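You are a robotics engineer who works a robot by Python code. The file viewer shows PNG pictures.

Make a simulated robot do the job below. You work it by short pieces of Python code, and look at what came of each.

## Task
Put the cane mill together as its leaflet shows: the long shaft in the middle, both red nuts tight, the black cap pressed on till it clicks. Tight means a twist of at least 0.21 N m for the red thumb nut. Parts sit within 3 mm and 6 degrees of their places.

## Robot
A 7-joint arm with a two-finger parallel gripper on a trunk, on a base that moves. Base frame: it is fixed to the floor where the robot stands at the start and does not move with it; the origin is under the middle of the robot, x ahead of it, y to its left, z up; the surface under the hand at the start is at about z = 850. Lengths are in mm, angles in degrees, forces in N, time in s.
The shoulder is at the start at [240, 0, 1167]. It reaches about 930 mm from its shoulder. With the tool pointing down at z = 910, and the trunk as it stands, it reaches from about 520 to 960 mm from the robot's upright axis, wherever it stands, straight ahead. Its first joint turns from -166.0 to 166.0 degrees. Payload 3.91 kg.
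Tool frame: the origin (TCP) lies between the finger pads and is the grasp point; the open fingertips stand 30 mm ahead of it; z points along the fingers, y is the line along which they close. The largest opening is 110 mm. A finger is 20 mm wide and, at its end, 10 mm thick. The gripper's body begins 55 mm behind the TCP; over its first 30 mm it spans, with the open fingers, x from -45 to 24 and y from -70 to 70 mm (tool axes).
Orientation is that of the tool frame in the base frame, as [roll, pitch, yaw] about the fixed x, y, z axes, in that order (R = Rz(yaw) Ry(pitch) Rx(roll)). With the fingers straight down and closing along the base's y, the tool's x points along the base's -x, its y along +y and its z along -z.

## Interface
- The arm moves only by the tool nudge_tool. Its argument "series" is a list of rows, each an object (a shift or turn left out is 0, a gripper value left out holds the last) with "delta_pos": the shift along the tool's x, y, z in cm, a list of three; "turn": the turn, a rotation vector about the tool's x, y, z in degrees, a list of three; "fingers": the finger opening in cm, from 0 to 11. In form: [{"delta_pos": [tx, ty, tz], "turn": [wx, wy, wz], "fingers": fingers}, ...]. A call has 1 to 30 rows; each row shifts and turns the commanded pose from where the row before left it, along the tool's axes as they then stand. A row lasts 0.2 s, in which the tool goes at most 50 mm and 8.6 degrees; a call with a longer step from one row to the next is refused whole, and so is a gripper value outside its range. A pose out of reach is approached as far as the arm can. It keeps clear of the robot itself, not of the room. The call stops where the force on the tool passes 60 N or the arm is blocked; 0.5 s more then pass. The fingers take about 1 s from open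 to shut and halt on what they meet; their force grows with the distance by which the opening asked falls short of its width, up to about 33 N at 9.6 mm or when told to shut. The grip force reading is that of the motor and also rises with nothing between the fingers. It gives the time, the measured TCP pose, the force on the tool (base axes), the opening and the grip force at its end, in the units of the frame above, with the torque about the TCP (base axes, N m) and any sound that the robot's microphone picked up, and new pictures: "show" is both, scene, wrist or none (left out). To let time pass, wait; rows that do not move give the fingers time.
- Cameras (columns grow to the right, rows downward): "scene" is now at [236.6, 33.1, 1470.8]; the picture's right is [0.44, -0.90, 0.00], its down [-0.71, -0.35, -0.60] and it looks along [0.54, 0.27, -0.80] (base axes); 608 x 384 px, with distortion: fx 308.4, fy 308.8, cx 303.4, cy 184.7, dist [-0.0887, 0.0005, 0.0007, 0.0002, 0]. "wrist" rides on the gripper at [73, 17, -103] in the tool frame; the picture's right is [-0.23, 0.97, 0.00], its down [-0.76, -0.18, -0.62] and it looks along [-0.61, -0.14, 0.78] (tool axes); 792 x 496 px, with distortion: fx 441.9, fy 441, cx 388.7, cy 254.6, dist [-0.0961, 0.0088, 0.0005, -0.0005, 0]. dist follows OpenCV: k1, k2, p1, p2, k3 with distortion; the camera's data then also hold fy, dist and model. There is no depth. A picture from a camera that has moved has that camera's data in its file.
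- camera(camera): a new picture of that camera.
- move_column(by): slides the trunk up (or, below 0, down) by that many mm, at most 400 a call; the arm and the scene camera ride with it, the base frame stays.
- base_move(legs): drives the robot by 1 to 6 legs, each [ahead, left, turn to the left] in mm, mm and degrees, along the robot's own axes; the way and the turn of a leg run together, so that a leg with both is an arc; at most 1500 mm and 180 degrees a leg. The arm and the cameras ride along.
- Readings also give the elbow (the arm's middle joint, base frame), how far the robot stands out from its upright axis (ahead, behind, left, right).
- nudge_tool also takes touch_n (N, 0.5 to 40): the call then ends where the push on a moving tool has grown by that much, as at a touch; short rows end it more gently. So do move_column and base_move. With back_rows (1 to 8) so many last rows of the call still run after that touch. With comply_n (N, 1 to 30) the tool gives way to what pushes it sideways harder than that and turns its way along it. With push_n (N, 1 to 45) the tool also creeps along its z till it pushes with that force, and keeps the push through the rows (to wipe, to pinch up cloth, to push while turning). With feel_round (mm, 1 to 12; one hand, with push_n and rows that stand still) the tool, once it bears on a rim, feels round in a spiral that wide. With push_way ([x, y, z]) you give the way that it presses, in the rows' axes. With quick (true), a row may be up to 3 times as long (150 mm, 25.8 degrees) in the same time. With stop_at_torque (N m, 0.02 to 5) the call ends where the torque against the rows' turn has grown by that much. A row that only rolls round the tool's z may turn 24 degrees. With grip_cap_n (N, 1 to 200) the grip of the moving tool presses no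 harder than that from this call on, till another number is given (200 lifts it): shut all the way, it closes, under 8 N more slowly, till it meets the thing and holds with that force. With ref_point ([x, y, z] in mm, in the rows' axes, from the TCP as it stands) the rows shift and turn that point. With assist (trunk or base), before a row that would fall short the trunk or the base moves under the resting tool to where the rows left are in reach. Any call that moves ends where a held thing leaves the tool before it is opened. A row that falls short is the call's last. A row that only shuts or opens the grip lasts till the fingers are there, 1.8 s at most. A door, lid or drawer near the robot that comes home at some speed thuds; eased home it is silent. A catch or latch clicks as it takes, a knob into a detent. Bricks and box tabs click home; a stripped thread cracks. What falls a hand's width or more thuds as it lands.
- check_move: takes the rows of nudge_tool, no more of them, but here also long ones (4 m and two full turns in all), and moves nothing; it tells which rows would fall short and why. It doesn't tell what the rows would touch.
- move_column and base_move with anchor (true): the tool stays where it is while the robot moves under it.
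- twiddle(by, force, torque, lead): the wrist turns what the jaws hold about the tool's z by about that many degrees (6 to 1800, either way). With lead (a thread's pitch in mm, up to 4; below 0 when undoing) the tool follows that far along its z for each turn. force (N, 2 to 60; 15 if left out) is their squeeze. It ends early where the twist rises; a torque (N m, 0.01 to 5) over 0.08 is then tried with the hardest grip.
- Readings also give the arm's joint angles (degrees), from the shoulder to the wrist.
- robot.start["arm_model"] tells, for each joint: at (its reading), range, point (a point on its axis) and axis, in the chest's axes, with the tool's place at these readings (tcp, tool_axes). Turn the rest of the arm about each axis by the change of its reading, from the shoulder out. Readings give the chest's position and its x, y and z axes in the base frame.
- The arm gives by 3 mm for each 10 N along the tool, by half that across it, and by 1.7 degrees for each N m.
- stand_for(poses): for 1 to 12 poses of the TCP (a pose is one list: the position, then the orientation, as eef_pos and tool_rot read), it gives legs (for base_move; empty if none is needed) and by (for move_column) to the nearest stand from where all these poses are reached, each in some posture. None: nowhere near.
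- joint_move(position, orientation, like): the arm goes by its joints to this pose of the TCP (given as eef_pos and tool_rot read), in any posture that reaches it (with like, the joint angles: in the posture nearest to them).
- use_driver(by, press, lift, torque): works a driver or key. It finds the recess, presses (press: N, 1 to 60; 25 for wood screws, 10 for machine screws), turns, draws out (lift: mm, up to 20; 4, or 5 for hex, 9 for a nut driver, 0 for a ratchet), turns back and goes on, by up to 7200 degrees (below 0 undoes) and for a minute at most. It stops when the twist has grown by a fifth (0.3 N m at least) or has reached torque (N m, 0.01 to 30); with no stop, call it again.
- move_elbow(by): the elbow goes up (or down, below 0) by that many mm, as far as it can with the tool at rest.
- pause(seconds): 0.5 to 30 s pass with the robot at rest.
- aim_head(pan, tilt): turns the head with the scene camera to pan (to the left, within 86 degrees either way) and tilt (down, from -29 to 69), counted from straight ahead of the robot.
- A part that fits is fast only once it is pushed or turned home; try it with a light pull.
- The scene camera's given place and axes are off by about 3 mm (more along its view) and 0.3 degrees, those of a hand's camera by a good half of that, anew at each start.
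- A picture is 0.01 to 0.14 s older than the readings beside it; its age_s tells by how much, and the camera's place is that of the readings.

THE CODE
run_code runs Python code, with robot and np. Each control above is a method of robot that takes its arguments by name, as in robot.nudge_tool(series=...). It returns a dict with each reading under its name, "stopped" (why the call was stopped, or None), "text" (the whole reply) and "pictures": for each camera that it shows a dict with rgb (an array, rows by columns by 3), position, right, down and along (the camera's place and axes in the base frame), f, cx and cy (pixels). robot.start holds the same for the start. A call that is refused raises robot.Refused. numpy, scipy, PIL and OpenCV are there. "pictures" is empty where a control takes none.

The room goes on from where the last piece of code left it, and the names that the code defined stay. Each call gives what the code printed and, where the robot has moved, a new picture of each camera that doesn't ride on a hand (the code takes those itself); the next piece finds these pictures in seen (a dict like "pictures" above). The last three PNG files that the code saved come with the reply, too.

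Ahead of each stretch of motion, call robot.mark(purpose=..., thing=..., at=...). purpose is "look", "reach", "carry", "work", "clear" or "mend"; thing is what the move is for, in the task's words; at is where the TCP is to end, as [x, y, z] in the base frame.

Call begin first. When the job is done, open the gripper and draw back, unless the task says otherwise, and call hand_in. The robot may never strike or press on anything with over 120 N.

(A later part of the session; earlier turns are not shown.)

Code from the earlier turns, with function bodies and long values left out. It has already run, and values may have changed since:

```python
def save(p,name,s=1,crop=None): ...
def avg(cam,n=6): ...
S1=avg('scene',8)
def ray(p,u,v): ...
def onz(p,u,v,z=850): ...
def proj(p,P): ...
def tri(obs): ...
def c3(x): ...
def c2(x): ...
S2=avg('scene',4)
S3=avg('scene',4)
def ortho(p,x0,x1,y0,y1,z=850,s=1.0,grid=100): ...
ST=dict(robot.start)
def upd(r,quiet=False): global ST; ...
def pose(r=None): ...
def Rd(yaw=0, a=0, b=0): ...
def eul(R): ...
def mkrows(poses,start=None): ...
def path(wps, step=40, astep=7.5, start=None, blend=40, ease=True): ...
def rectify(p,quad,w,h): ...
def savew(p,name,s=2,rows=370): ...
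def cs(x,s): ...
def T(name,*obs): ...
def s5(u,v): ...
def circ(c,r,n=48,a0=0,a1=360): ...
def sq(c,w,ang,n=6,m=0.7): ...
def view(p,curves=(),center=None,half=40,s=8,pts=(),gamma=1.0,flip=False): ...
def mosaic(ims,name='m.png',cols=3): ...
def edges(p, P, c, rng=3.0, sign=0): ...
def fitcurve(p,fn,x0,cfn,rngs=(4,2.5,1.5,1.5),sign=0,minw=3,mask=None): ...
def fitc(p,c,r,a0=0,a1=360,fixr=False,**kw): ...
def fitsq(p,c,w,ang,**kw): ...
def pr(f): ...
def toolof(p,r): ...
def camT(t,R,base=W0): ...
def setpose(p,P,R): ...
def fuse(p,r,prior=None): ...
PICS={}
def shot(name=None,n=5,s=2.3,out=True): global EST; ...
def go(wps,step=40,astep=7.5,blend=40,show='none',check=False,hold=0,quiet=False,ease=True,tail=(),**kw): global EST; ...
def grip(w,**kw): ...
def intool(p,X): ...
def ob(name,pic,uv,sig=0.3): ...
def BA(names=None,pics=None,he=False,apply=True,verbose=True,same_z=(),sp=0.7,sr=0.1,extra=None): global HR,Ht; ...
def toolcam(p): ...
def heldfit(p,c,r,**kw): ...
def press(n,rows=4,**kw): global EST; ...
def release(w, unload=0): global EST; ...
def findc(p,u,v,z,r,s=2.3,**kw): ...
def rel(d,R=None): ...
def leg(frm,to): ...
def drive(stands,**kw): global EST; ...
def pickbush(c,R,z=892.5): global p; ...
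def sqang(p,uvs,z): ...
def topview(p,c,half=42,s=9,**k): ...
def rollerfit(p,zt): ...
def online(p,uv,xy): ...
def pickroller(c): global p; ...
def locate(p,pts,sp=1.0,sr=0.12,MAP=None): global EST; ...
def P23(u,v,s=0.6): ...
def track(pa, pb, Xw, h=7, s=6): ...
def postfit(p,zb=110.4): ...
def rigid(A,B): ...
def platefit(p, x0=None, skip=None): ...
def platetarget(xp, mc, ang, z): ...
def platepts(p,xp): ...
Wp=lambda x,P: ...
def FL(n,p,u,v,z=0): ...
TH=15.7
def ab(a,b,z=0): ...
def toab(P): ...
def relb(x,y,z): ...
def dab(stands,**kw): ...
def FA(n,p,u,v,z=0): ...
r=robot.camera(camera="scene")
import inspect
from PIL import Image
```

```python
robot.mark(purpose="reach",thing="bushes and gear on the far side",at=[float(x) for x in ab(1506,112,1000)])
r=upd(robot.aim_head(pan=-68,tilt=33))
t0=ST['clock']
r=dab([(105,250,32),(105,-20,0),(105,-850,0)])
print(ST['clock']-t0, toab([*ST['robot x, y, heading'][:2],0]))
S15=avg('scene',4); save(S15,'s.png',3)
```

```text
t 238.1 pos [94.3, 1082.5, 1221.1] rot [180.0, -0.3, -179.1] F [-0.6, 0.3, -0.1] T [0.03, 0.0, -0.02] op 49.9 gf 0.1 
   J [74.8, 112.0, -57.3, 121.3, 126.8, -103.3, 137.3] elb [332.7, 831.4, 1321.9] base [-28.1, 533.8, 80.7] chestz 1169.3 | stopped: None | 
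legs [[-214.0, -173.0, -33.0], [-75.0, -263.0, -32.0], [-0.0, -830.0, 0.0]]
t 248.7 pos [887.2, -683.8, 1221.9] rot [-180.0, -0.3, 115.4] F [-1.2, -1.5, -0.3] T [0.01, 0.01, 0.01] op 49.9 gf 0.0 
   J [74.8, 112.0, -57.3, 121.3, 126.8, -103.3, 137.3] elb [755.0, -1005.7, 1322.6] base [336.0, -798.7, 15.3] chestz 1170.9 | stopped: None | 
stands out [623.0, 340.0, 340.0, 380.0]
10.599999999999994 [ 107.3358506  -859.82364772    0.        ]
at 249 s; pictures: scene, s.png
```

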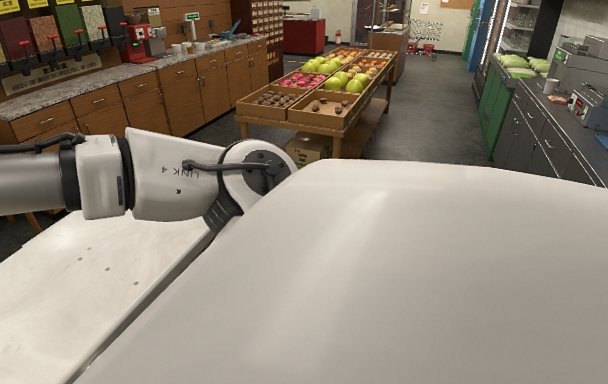

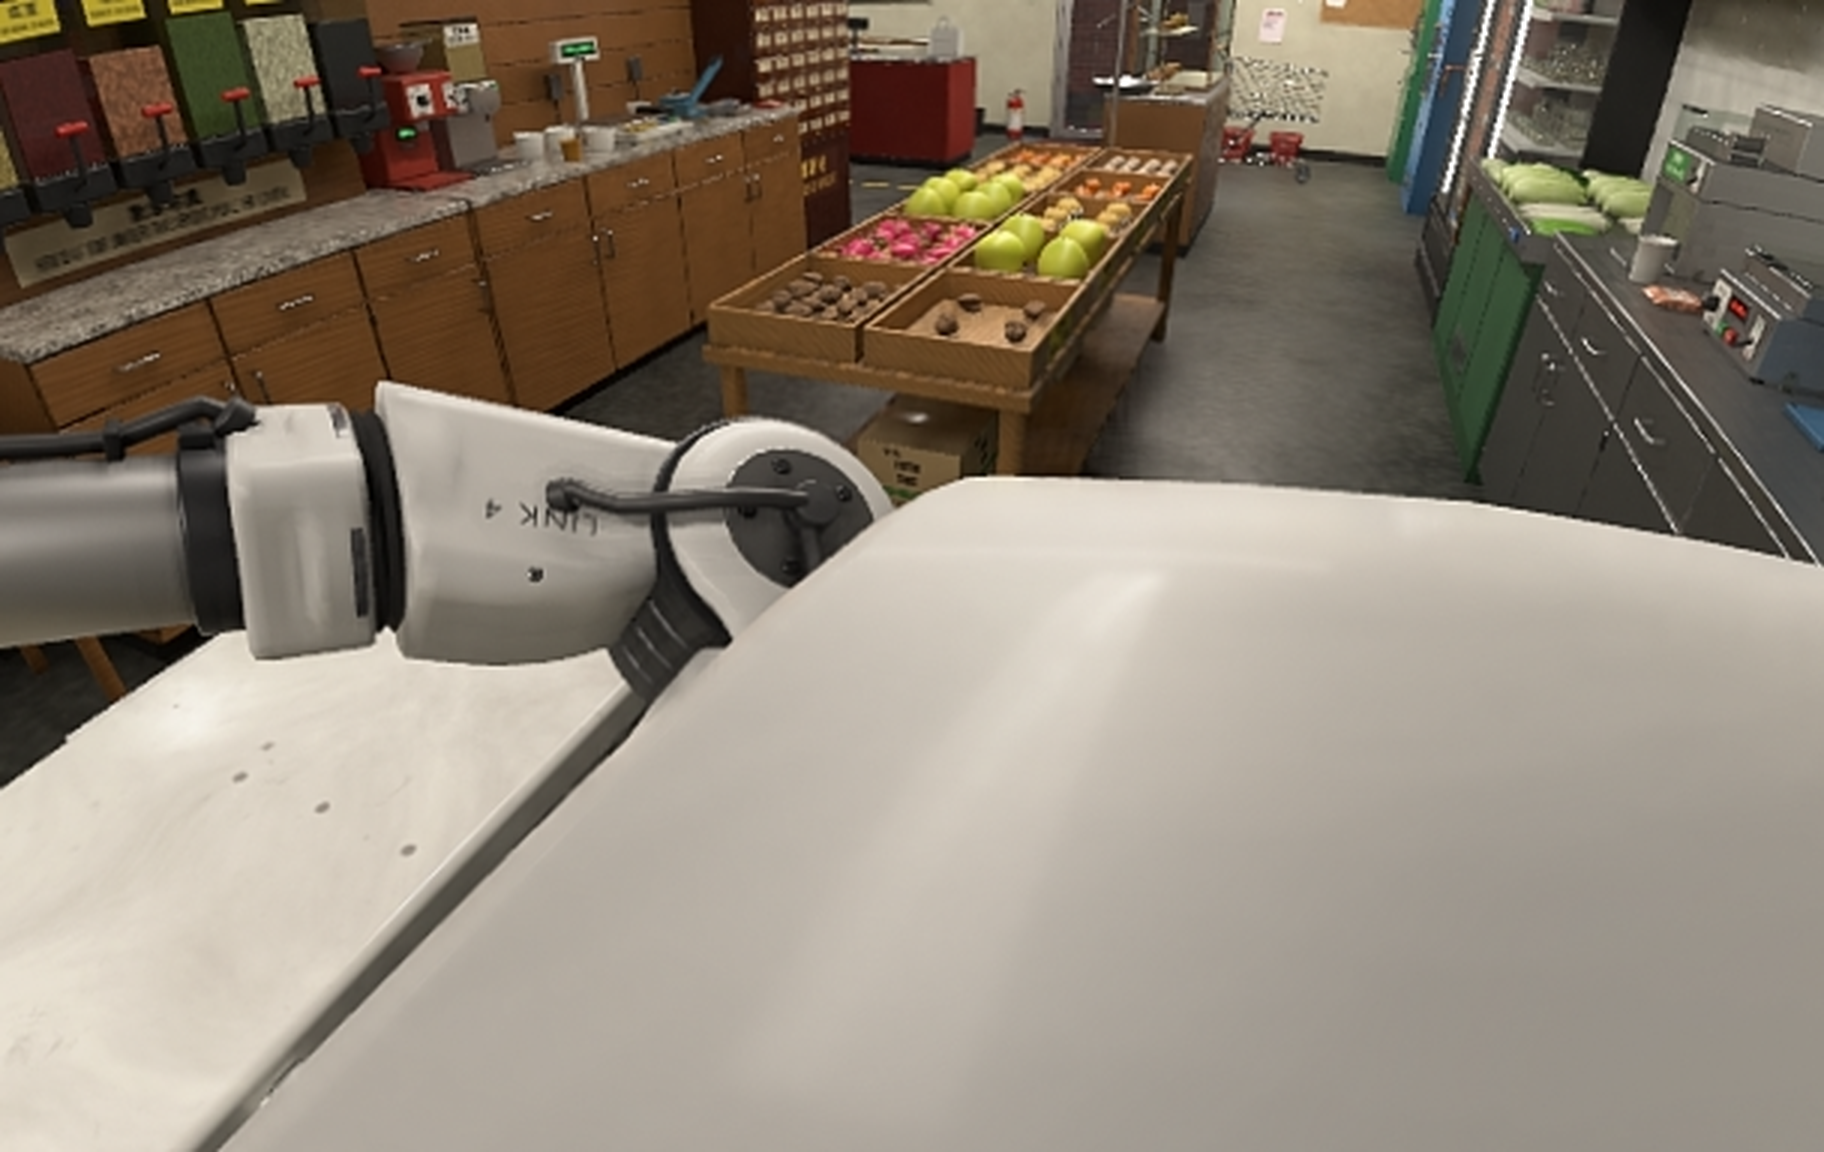

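```python
def TA(n,*obs):
    Xx,res=tri([(p,c3(u),c3(v)) for p,u,v in obs]); print(n,toab(Xx).round(),np.array(res).tolist()); return toab(Xx)
TA('fruit FL',(S3,1406,140),(S15,705,350))
TA('fruit FR',(S3,1697,246),(S15,1030,400))
TA('freezer spot',(S3,1222,288),(S15,408,850))
TA('freezer spot2',(S3,1163,264),(S15,240,777))
for z in (850,880):
    print(z)
    FA('fz nl',S3,1130,415,z);FA('fz nr',S3,1478,255,z);FA('fz fr',S3,1252,166,z);FA('fz fl',S3,897,268,z)
FA('fruit leg',S3,1563,480)
FA('green cab foot',S15,1472,482); FA('green far',S15,1440,372); FA('cab',S15,1480,488)
FA('counter top',S15,1560,240,900);FA('counter top',S15,1820,555,900)
FA('cabinet floor',S3,900,262); FA('cabinet floor',S3,1270,165);FA('cab floor',S15,560,412)
FA('side table leg',S15,125,692);FA('side table leg',S15,42,668)
FA('drain',S3,1790,770); FA('seen floor',S3,1820,1030);FA('seen floor',S3,1820,600);FA('seen floor',S3,1680,1150); FA('seen floor',S3,1400,480); FA('seen floor',S3,1380,200)
```

```text
fruit FL [ 1532. -2715.   713.] [[-0.2, -0.6], [0.4, 0.6]]
fruit FR [  749. -2761.   694.] [[0.0, 0.0], [-0.0, -0.0]]
freezer spot [ 1008. -1290.   813.] [[5.3, 7.4], [-12.9, -7.7]]
freezer spot2 [ 1152. -1265.   843.] [[-0.1, -0.2], [0.2, 0.2]]
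850
fz nl [ 858. -881.  850.]
fz nr [  864. -1761.   850.]
fz fr [ 1364. -1767.   850.]
fz fl [1373. -888.  850.]
880
fz nl [ 829. -844.  880.]
fz nr [  834. -1682.   880.]
fz fr [ 1311. -1688.   880.]
fz fl [1319. -850.  880.]
fruit leg [  766. -2720.     0.]
green cab foot [ -510. -4251.     0.]
green far [ -501. -5357.     0.]
cab [ -532. -4214.    -0.]
counter top [ -470. -4015.   900.]
counter top [ -478. -2251.   900.]
cabinet floor [ 2935. -1987.     0.]
cabinet floor [ 2841. -4094.     0.]
cab floor [ 2835. -3543.     0.]
side table leg [ 2810. -1741.     0.]
side table leg [ 3157. -1696.     0.]
drain [  -36. -2157.     0.]
seen floor [ -293. -1607.     0.]
seen floor [   92. -2833.     0.]
seen floor [ -195. -1220.     0.]
seen floor [ 1045. -2318.     0.]
seen floor [ 2280. -4164.     0.]
at 249 s; pictures: none, as the robot has not moved
```

```python
r=upd(robot.aim_head(pan=22,tilt=42),True)
t0=ST['clock']
r=dab([(380,-2235,0)])
print(ST['clock']-t0, toab([*ST['robot x, y, heading'][:2],0]))
S16=avg('scene',4); save(S16,'s.png',3)
```

```text
legs [[278.0, -1374.0, 0.0]]
t 261.6 pos [1535.7, -1907.1, 1220.9] rot [180.0, -0.2, 117.4] F [0.1, -0.3, 0.6] T [0.01, 0.02, 0.03] op 49.9 gf 0.0 
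   J [74.8, 112.0, -57.3, 121.3, 126.8, -103.3, 137.3] elb [1418.7, -2233.4, 1322.7] base [988.5, -2046.6, 17.2] chestz 1169.9 | stopped: None | 
stands out [623.0, 340.0, 340.0, 379.0]
10.800000000000011 [  397.80991861 -2237.73346908     0.        ]
at 262 s; pictures: scene, s.png
```

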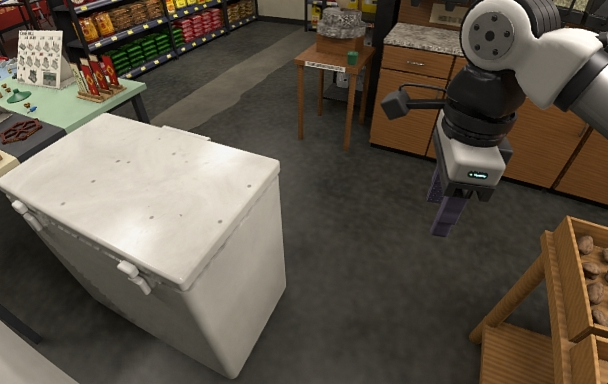

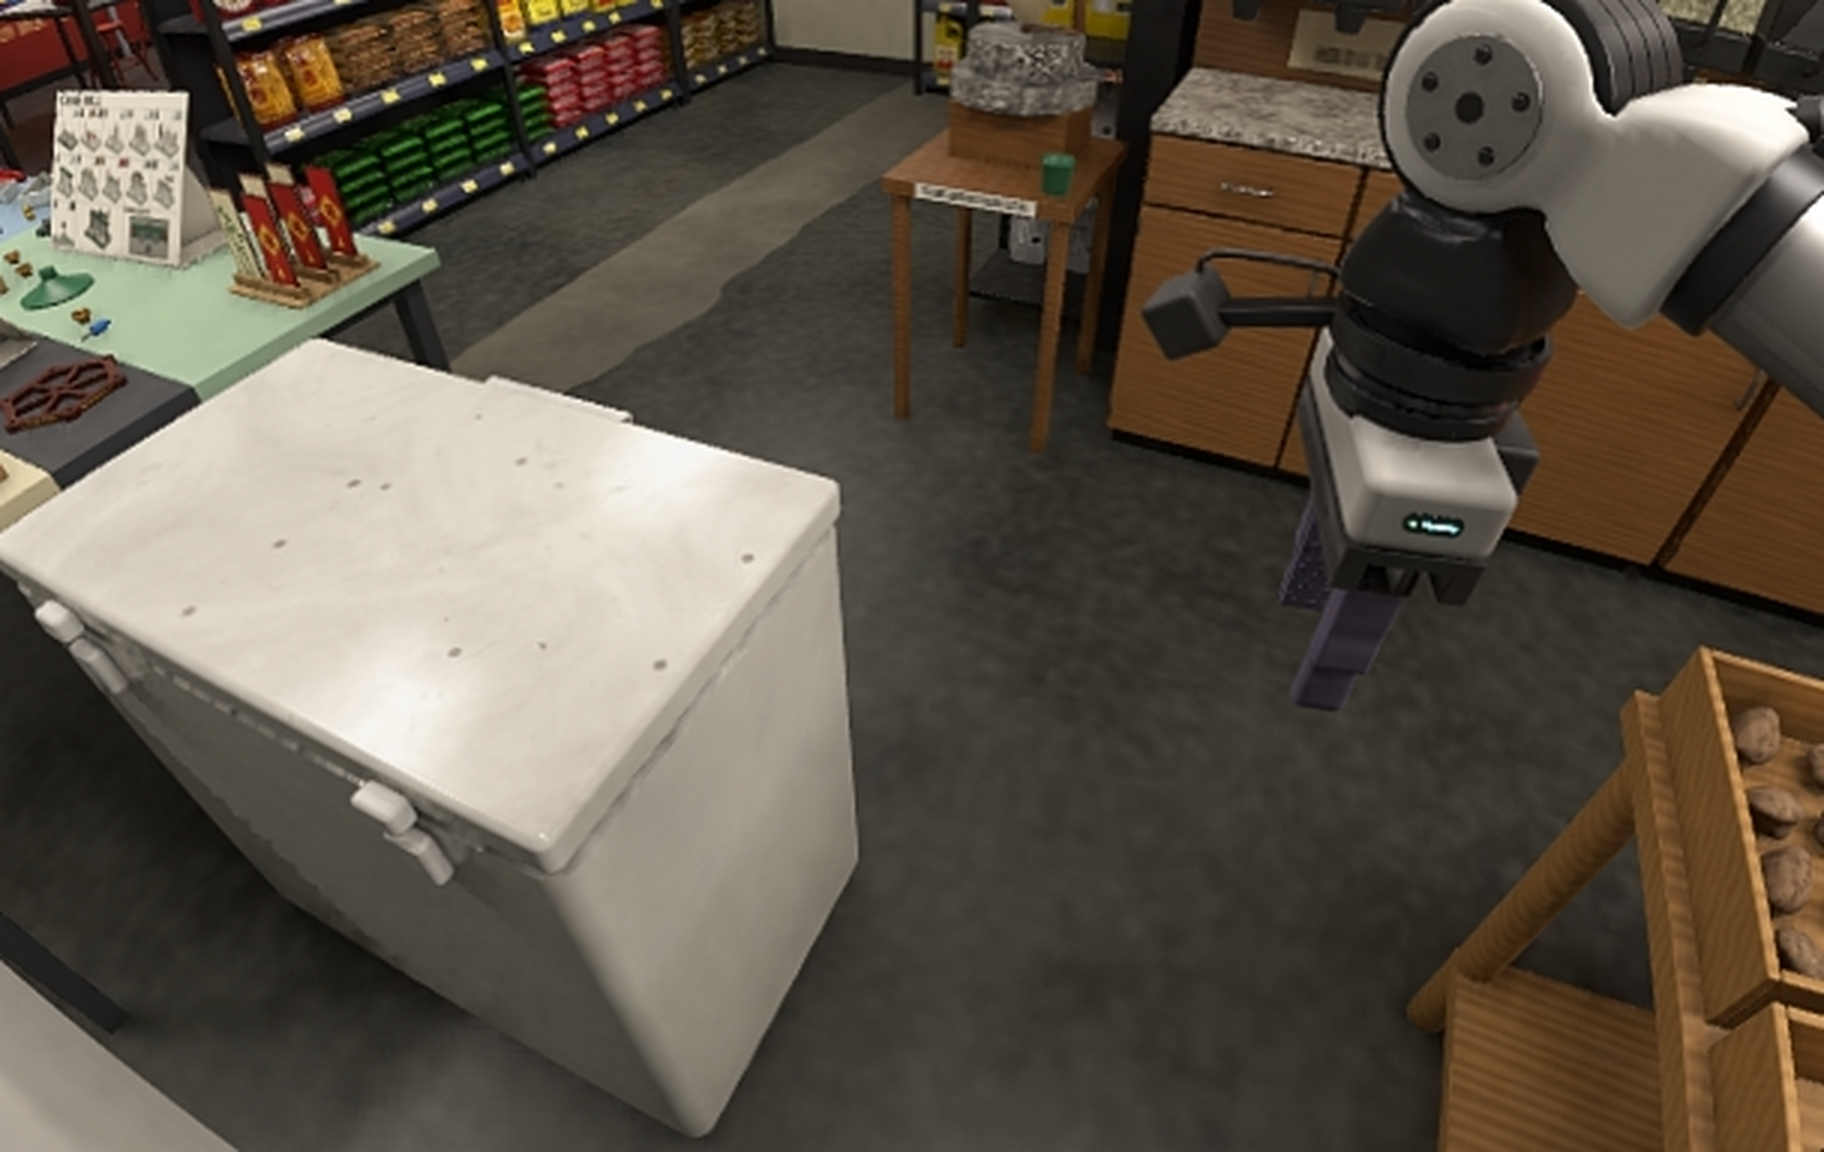

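```python
FA('fz foot near',S16,705,1135);FA('fz foot far',S16,857,865);FA('fruit leg',S16,1425,1030);FA('st leg1',S16,901,418);FA('st leg2',S16,1038,450);FA('cab',S16,1115,438);FA('cab',S16,1650,570)
FA('table corner',S16,437,250,850); FA('handle',S16,630,415,840)
FA('F1',S16,82,315,865);FA('F2',S16,24,270,865);FA('F3',S16,11,257,865); FA('cone',S16,57,290,855);FA('blue',S16,97,328,858)
FA('shelf',S16,530,180); FA('shelf',S16,370,240)
Image.fromarray(view(S16,center=(75,75),half=75,s=8)).save('a.png')
```

```text
fz foot near [  887. -1765.     0.]
fz foot far [ 1373. -1777.     0.]
fruit leg [ 1454. -2736.     0.]
st leg1 [ 2689. -1277.     0.]
st leg2 [ 2696. -1687.     0.]
cab [ 2839. -1869.     0.]
cab [ 2852. -3268.     0.]
table corner [1689. -853.  850.]
handle [ 1406. -1476.   840.]
F1 [1277. -448.  865.]
F2 [1349.  -96.  865.]
F3 [1376.   16.  865.]
cone [1330. -252.  855.]
blue [1266. -510.  858.]
shelf [3836. 1118.    0.]
shelf [3058. 1310.    0.]
at 262 s; pictures: a.png
```

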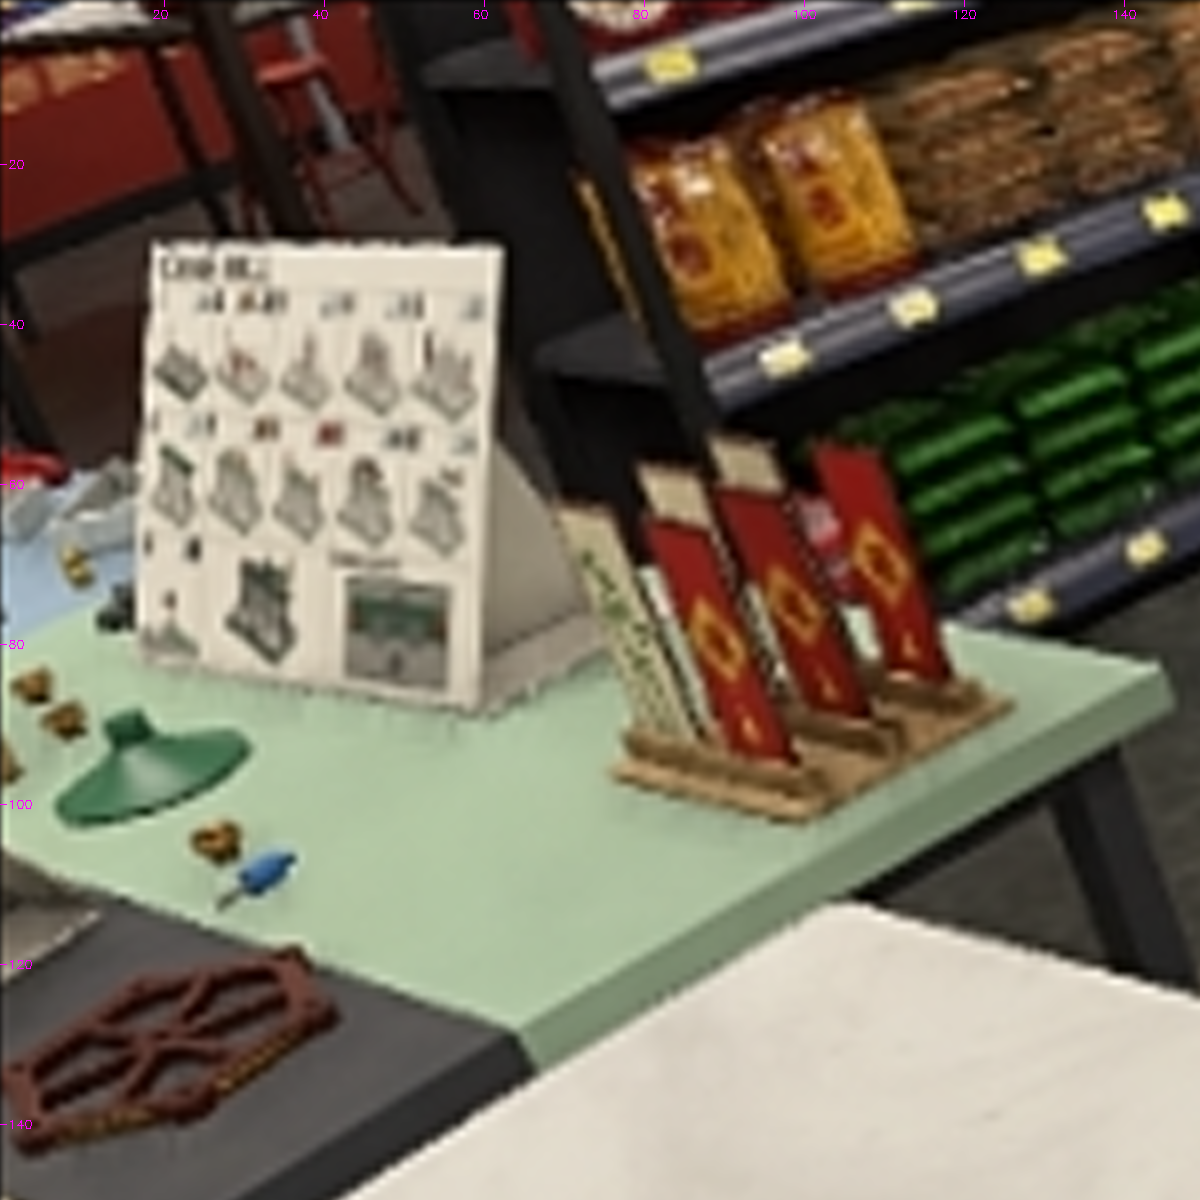

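```python
t0=ST['clock']
r=dab([(1400,-2250,0),(2100,-1550,90),(2130,-450,125)])
print(ST['clock']-t0, toab([*ST['robot x, y, heading'][:2],0]))
S17=avg('scene',6); save(S17,'s.png',3)
```

```text
legs [[1002.0, -25.0, -2.0], [1100.0, 0.0, 90.0], [1056.0, -365.0, 35.0]]
t 277.4 pos [1794.5, 554.3, 1222.5] rot [-180.0, -0.2, -121.6] F [-0.8, -0.7, -0.6] T [-0.01, 0.0, -0.05] op 49.9 gf 0.1 
   J [74.8, 112.0, -57.3, 121.3, 126.8, -103.3, 137.3] elb [2136.7, 623.1, 1320.2] base [2192.7, 151.7, 137.9] chestz 1170.3 | stopped: None | cut short: leg 2
stands out [622.0, 340.0, 340.0, 379.0]
15.799999999999955 [2151.94428004 -447.30525996    0.        ]
at 277 s; pictures: scene, s.png
```

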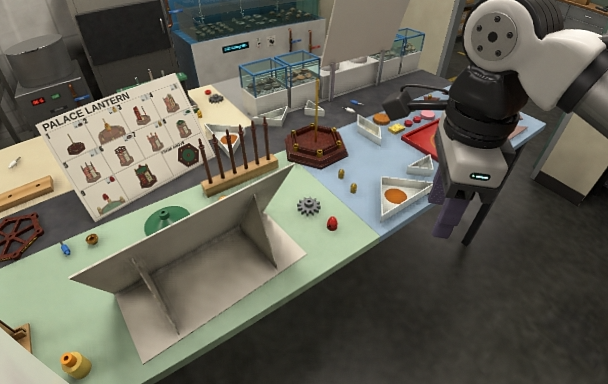

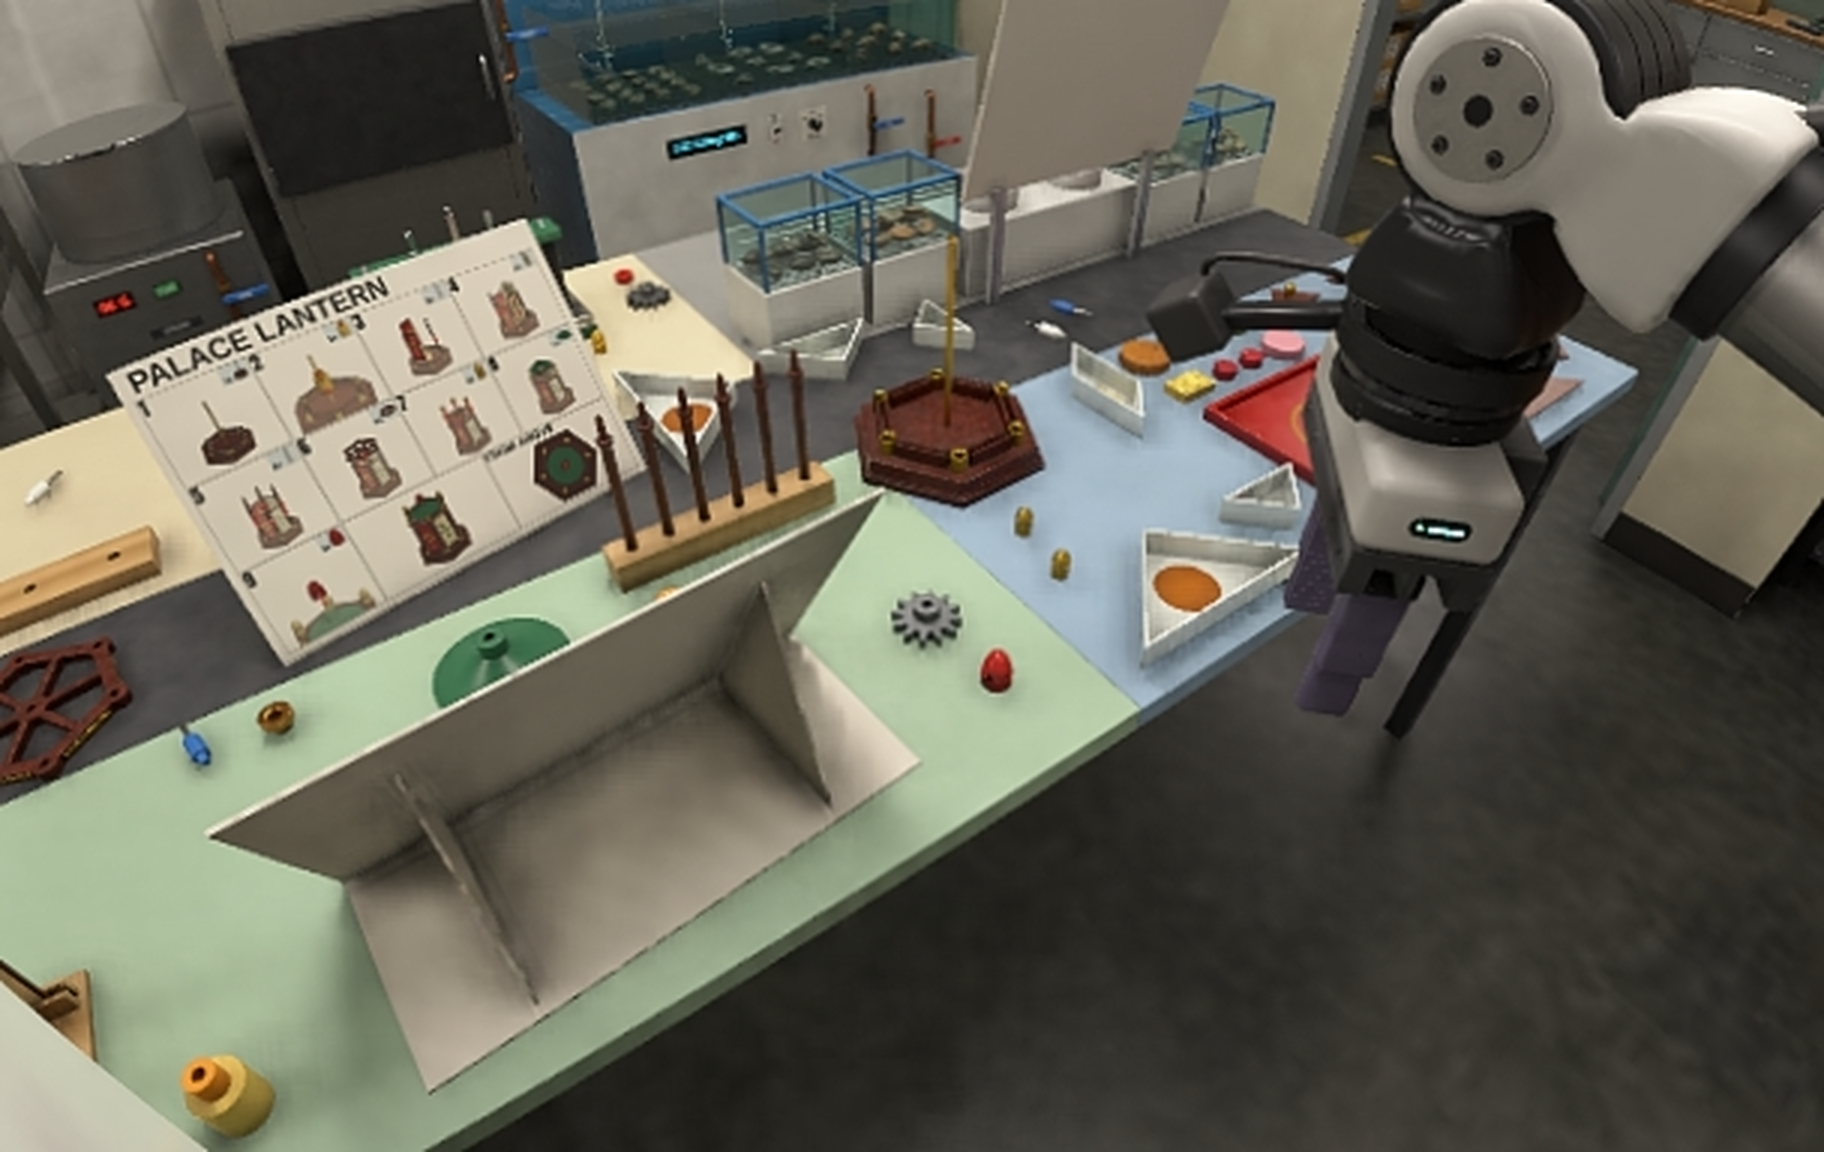

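```python
FA('edge',S17,430,1150,850);FA('edge',S17,1138,710,850);FA('corner',S17,1636,372,850)
FA('gear',S17,926,604,876.5);FA('red',S17,996,680,860);FA('F1',S17,275,712,869)
FA('leaf top',S17,208,833,1120);FA('leaf top',S17,884,490,1120)
FA('leaf bot',S17,345,882,852);FA('leaf bot',S17,795,640,852); FA('foot',S17,918,762,852);FA('foot',S17,430,1088,852)
FA('board bot',S17,287,665,850);FA('board top',S17,107,370,1109);FA('board top',S17,527,220,1109)
FA('rack',S17,622,590,850);FA('rack',S17,835,497,850);FA('post top',S17,794,350,1060);FA('post base',S17,803,478,885);FA('post top',S17,599,415,1060);FA('post base',S17,630,548,885)
FA('spindle base',S17,946,425,900)
def orthoab(p,a0,a1,b0,b1,z=850,s=1.0,grid=100):
    q=dict(p)
    for k in ('position','right','down','along'): q[k]=toab(np.array(p[k],float))
    return ortho(q,a0,a1,b0,b1,z,s,grid)
Image.fromarray(orthoab(S17,800,1750,-850,700,s=1.1)).save('a.png')
TA('spindle top',(S17,953,236),(S1,425,474),(S2,1283,385))
TA('post top',(S17,794,350),(S1,601,518))
TA('leaf top',(S17,884,490),(S1,691,375),(S3,181,208))
TA('leaf top',(S17,208,833),(S1,965,355),(S3,508,124))
TA('board top',(S17,107,370),(S1,1129,506),(S3,713,248))
TA('board top',(S17,527,220),(S1,729,581),(S3,286,427))
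```

```text
edge [1696. -409.  850.]
edge [1698.  204.  850.]
corner [1705. 1242.  850.]
gear [1506.  115.  876.]
red [1605.  119.  860.]
F1 [1278. -426.  869.]
leaf top [1628. -396. 1120.]
leaf top [1601.    8. 1120.]
leaf bot [1472. -410.  852.]
leaf bot [1454.    2.  852.]
foot [1631.   15.  852.]
foot [1659. -396.  852.]
board bot [1201. -412.  850.]
board top [1041. -443. 1109.]
board top [ 975.  -30. 1109.]
rack [1293. -105.  850.]
rack [1291.  147.  850.]
post top [1315.  101. 1060.]
post base [1282.  115.  885.]
post top [1312.  -87. 1060.]
post base [1280.  -83.  885.]
spindle base [1309.  287.  900.]
spindle top [1286.  307. 1109.] [[0.0, 0.1], [-0.8, 0.3], [0.8, -0.1]]
post top [1282.  118. 1039.] [[-0.2, 0.2], [-0.2, -0.1]]
leaf top [1594.   12. 1112.] [[-0.5, 0.5], [-0.2, 0.1], [-0.3, -0.3]]
leaf top [1617. -404. 1110.] [[-2.8, 0.3], [-0.1, 0.6], [-0.8, -0.2]]
board top [1049. -441. 1112.] [[0.1, 0.1], [0.7, 0.0], [-0.7, 0.0]]
board top [ 975.  -35. 1108.] [[-1.2, 0.7], [-0.5, 0.2], [-1.6, -0.3]]
at 277 s; pictures: a.png
```

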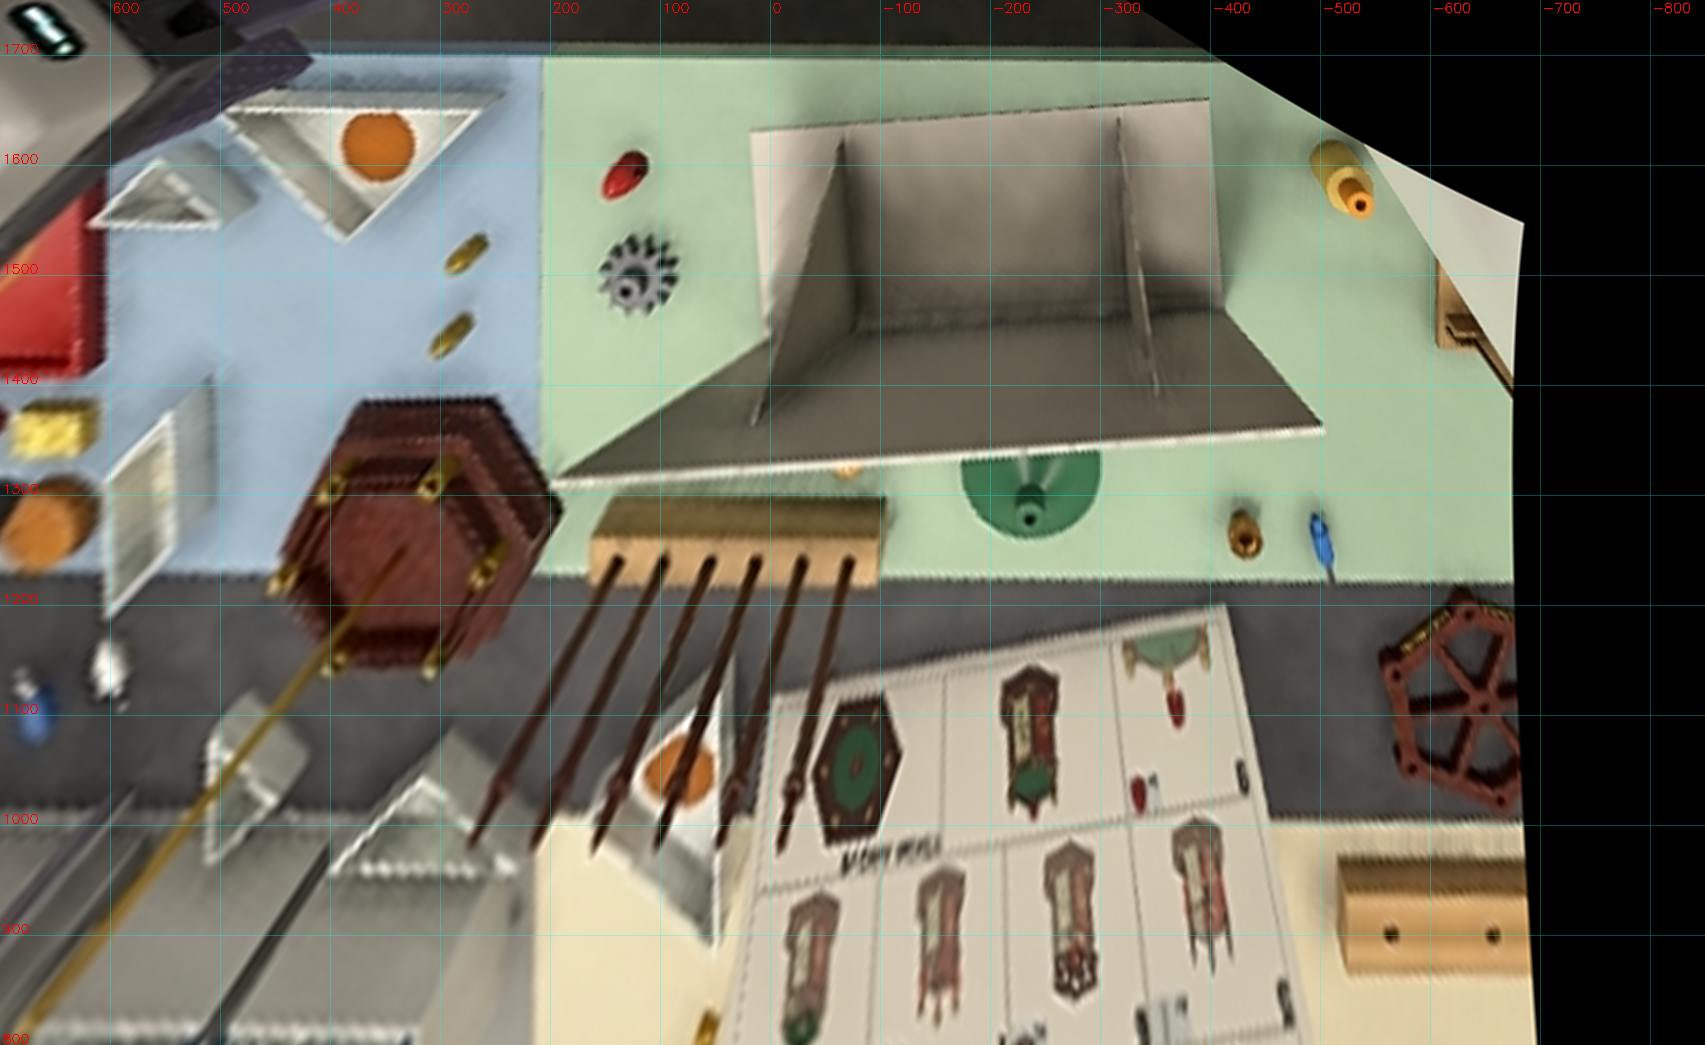

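```python
import json
am=robot.start['arm_model']; print(json.dumps(am)[:2500])
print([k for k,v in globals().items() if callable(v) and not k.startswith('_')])
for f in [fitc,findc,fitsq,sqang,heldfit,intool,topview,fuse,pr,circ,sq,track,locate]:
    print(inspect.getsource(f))
```

```text
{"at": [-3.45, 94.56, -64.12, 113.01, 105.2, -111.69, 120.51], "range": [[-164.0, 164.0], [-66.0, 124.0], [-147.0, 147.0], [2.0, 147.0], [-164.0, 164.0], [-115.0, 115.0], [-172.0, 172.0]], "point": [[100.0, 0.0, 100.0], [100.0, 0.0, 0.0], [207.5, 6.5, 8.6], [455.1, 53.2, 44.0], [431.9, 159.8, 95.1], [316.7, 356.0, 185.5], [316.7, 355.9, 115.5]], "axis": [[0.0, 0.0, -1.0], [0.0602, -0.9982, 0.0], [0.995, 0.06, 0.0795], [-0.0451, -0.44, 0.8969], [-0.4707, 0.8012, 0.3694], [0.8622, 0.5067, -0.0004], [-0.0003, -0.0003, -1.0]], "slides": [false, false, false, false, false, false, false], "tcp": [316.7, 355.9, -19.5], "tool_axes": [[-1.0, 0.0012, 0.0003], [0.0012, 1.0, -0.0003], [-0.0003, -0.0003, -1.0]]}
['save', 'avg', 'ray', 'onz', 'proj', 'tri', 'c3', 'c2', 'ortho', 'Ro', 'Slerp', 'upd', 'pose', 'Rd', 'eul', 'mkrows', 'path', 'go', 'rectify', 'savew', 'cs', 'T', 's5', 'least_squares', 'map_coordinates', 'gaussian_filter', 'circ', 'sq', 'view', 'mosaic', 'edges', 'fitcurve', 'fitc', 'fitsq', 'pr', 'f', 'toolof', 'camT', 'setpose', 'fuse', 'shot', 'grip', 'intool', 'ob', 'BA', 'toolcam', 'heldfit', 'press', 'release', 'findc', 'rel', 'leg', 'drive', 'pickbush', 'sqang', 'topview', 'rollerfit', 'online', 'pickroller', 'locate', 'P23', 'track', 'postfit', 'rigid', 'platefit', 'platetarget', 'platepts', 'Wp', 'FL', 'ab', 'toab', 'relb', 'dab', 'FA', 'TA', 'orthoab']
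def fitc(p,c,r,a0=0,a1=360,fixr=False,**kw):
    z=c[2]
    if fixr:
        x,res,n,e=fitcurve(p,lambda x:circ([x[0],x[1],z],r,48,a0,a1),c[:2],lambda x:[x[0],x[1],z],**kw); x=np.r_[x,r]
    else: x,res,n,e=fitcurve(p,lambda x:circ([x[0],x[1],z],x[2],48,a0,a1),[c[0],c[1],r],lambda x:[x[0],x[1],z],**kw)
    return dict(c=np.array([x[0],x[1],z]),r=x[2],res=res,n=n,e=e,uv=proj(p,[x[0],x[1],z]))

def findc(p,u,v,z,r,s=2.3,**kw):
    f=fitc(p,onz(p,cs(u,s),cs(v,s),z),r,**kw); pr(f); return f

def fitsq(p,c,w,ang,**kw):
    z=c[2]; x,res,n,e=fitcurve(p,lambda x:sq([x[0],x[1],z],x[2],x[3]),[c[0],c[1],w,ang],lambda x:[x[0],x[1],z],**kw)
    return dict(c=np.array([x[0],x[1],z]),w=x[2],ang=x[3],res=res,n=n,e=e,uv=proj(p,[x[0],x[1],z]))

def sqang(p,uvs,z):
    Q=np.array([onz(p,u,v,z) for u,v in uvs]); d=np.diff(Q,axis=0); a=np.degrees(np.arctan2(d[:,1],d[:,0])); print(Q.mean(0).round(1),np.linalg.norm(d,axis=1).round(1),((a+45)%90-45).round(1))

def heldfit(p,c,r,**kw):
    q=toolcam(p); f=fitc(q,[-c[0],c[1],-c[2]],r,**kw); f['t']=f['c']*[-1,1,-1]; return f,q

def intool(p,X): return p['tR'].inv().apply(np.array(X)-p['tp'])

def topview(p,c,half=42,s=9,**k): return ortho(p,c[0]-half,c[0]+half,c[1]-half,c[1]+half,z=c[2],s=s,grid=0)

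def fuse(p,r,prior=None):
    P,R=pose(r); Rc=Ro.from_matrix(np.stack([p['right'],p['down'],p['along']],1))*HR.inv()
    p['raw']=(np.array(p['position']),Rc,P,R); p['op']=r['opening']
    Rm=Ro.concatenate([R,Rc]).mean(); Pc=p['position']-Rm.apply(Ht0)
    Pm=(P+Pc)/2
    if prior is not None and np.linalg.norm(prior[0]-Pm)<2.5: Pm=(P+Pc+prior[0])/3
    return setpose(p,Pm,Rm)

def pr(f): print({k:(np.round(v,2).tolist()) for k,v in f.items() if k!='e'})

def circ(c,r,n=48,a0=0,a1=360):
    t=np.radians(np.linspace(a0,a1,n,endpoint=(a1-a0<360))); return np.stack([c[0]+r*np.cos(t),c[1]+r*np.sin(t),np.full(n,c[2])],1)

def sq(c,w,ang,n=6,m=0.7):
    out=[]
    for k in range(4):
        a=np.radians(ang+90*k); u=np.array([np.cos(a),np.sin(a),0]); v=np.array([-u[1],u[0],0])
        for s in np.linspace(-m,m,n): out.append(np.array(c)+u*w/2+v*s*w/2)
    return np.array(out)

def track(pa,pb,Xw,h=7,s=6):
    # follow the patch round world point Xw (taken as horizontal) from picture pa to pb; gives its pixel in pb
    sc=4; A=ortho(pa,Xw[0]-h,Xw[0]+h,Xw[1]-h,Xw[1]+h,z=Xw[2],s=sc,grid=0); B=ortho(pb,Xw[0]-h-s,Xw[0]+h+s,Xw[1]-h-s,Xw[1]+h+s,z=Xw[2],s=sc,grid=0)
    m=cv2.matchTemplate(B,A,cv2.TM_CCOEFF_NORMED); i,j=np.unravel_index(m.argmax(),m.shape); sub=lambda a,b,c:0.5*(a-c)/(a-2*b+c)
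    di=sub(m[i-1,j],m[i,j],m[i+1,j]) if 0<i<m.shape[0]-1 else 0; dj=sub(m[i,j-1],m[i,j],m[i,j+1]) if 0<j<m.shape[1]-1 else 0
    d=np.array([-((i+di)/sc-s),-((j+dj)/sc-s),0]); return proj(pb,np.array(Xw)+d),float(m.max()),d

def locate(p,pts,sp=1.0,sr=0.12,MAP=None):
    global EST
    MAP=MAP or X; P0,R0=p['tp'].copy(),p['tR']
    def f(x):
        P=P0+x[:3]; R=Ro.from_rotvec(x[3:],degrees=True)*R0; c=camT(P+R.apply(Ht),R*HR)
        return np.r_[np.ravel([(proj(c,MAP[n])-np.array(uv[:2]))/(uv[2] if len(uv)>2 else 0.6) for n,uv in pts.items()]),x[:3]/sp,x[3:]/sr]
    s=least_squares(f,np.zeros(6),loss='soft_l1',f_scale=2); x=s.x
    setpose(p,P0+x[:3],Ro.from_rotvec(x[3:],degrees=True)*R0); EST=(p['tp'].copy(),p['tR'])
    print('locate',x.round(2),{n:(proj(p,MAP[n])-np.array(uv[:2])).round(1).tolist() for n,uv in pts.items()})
at 277 s; pictures: none, as the robot has not moved
```

```python
t0=ST['clock']
r=dab([(2046,150,180)])
print(ST['clock']-t0, toab([*ST['robot x, y, heading'][:2],0]))
S18=avg('scene',6); save(S18,'s.png',3)
p=shot('far0')
```

```text
legs [[398.0, -492.0, 58.0]]
t 281.9 pos [1374.3, 568.2, 1221.8] rot [-179.9, -0.2, -62.7] F [0.3, 0.0, -0.3] T [-0.01, 0.03, 0.0] op 49.9 gf 0.1 
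   J [74.8, 112.0, -57.3, 121.3, 126.8, -103.3, 137.3] elb [1493.5, 894.3, 1318.0] base [1919.3, 703.4, -163.0] chestz 1170.7 | stopped: None | cut short: leg 1
stands out [622.0, 340.0, 340.0, 379.0]
4.5 [2038.03462262  157.79393847    0.        ]
shot far0 tool [1374.97  567.89 1222.47] [-179.93, -0.27, -62.74]
at 282 s; pictures: scene, s.png, w.png
```

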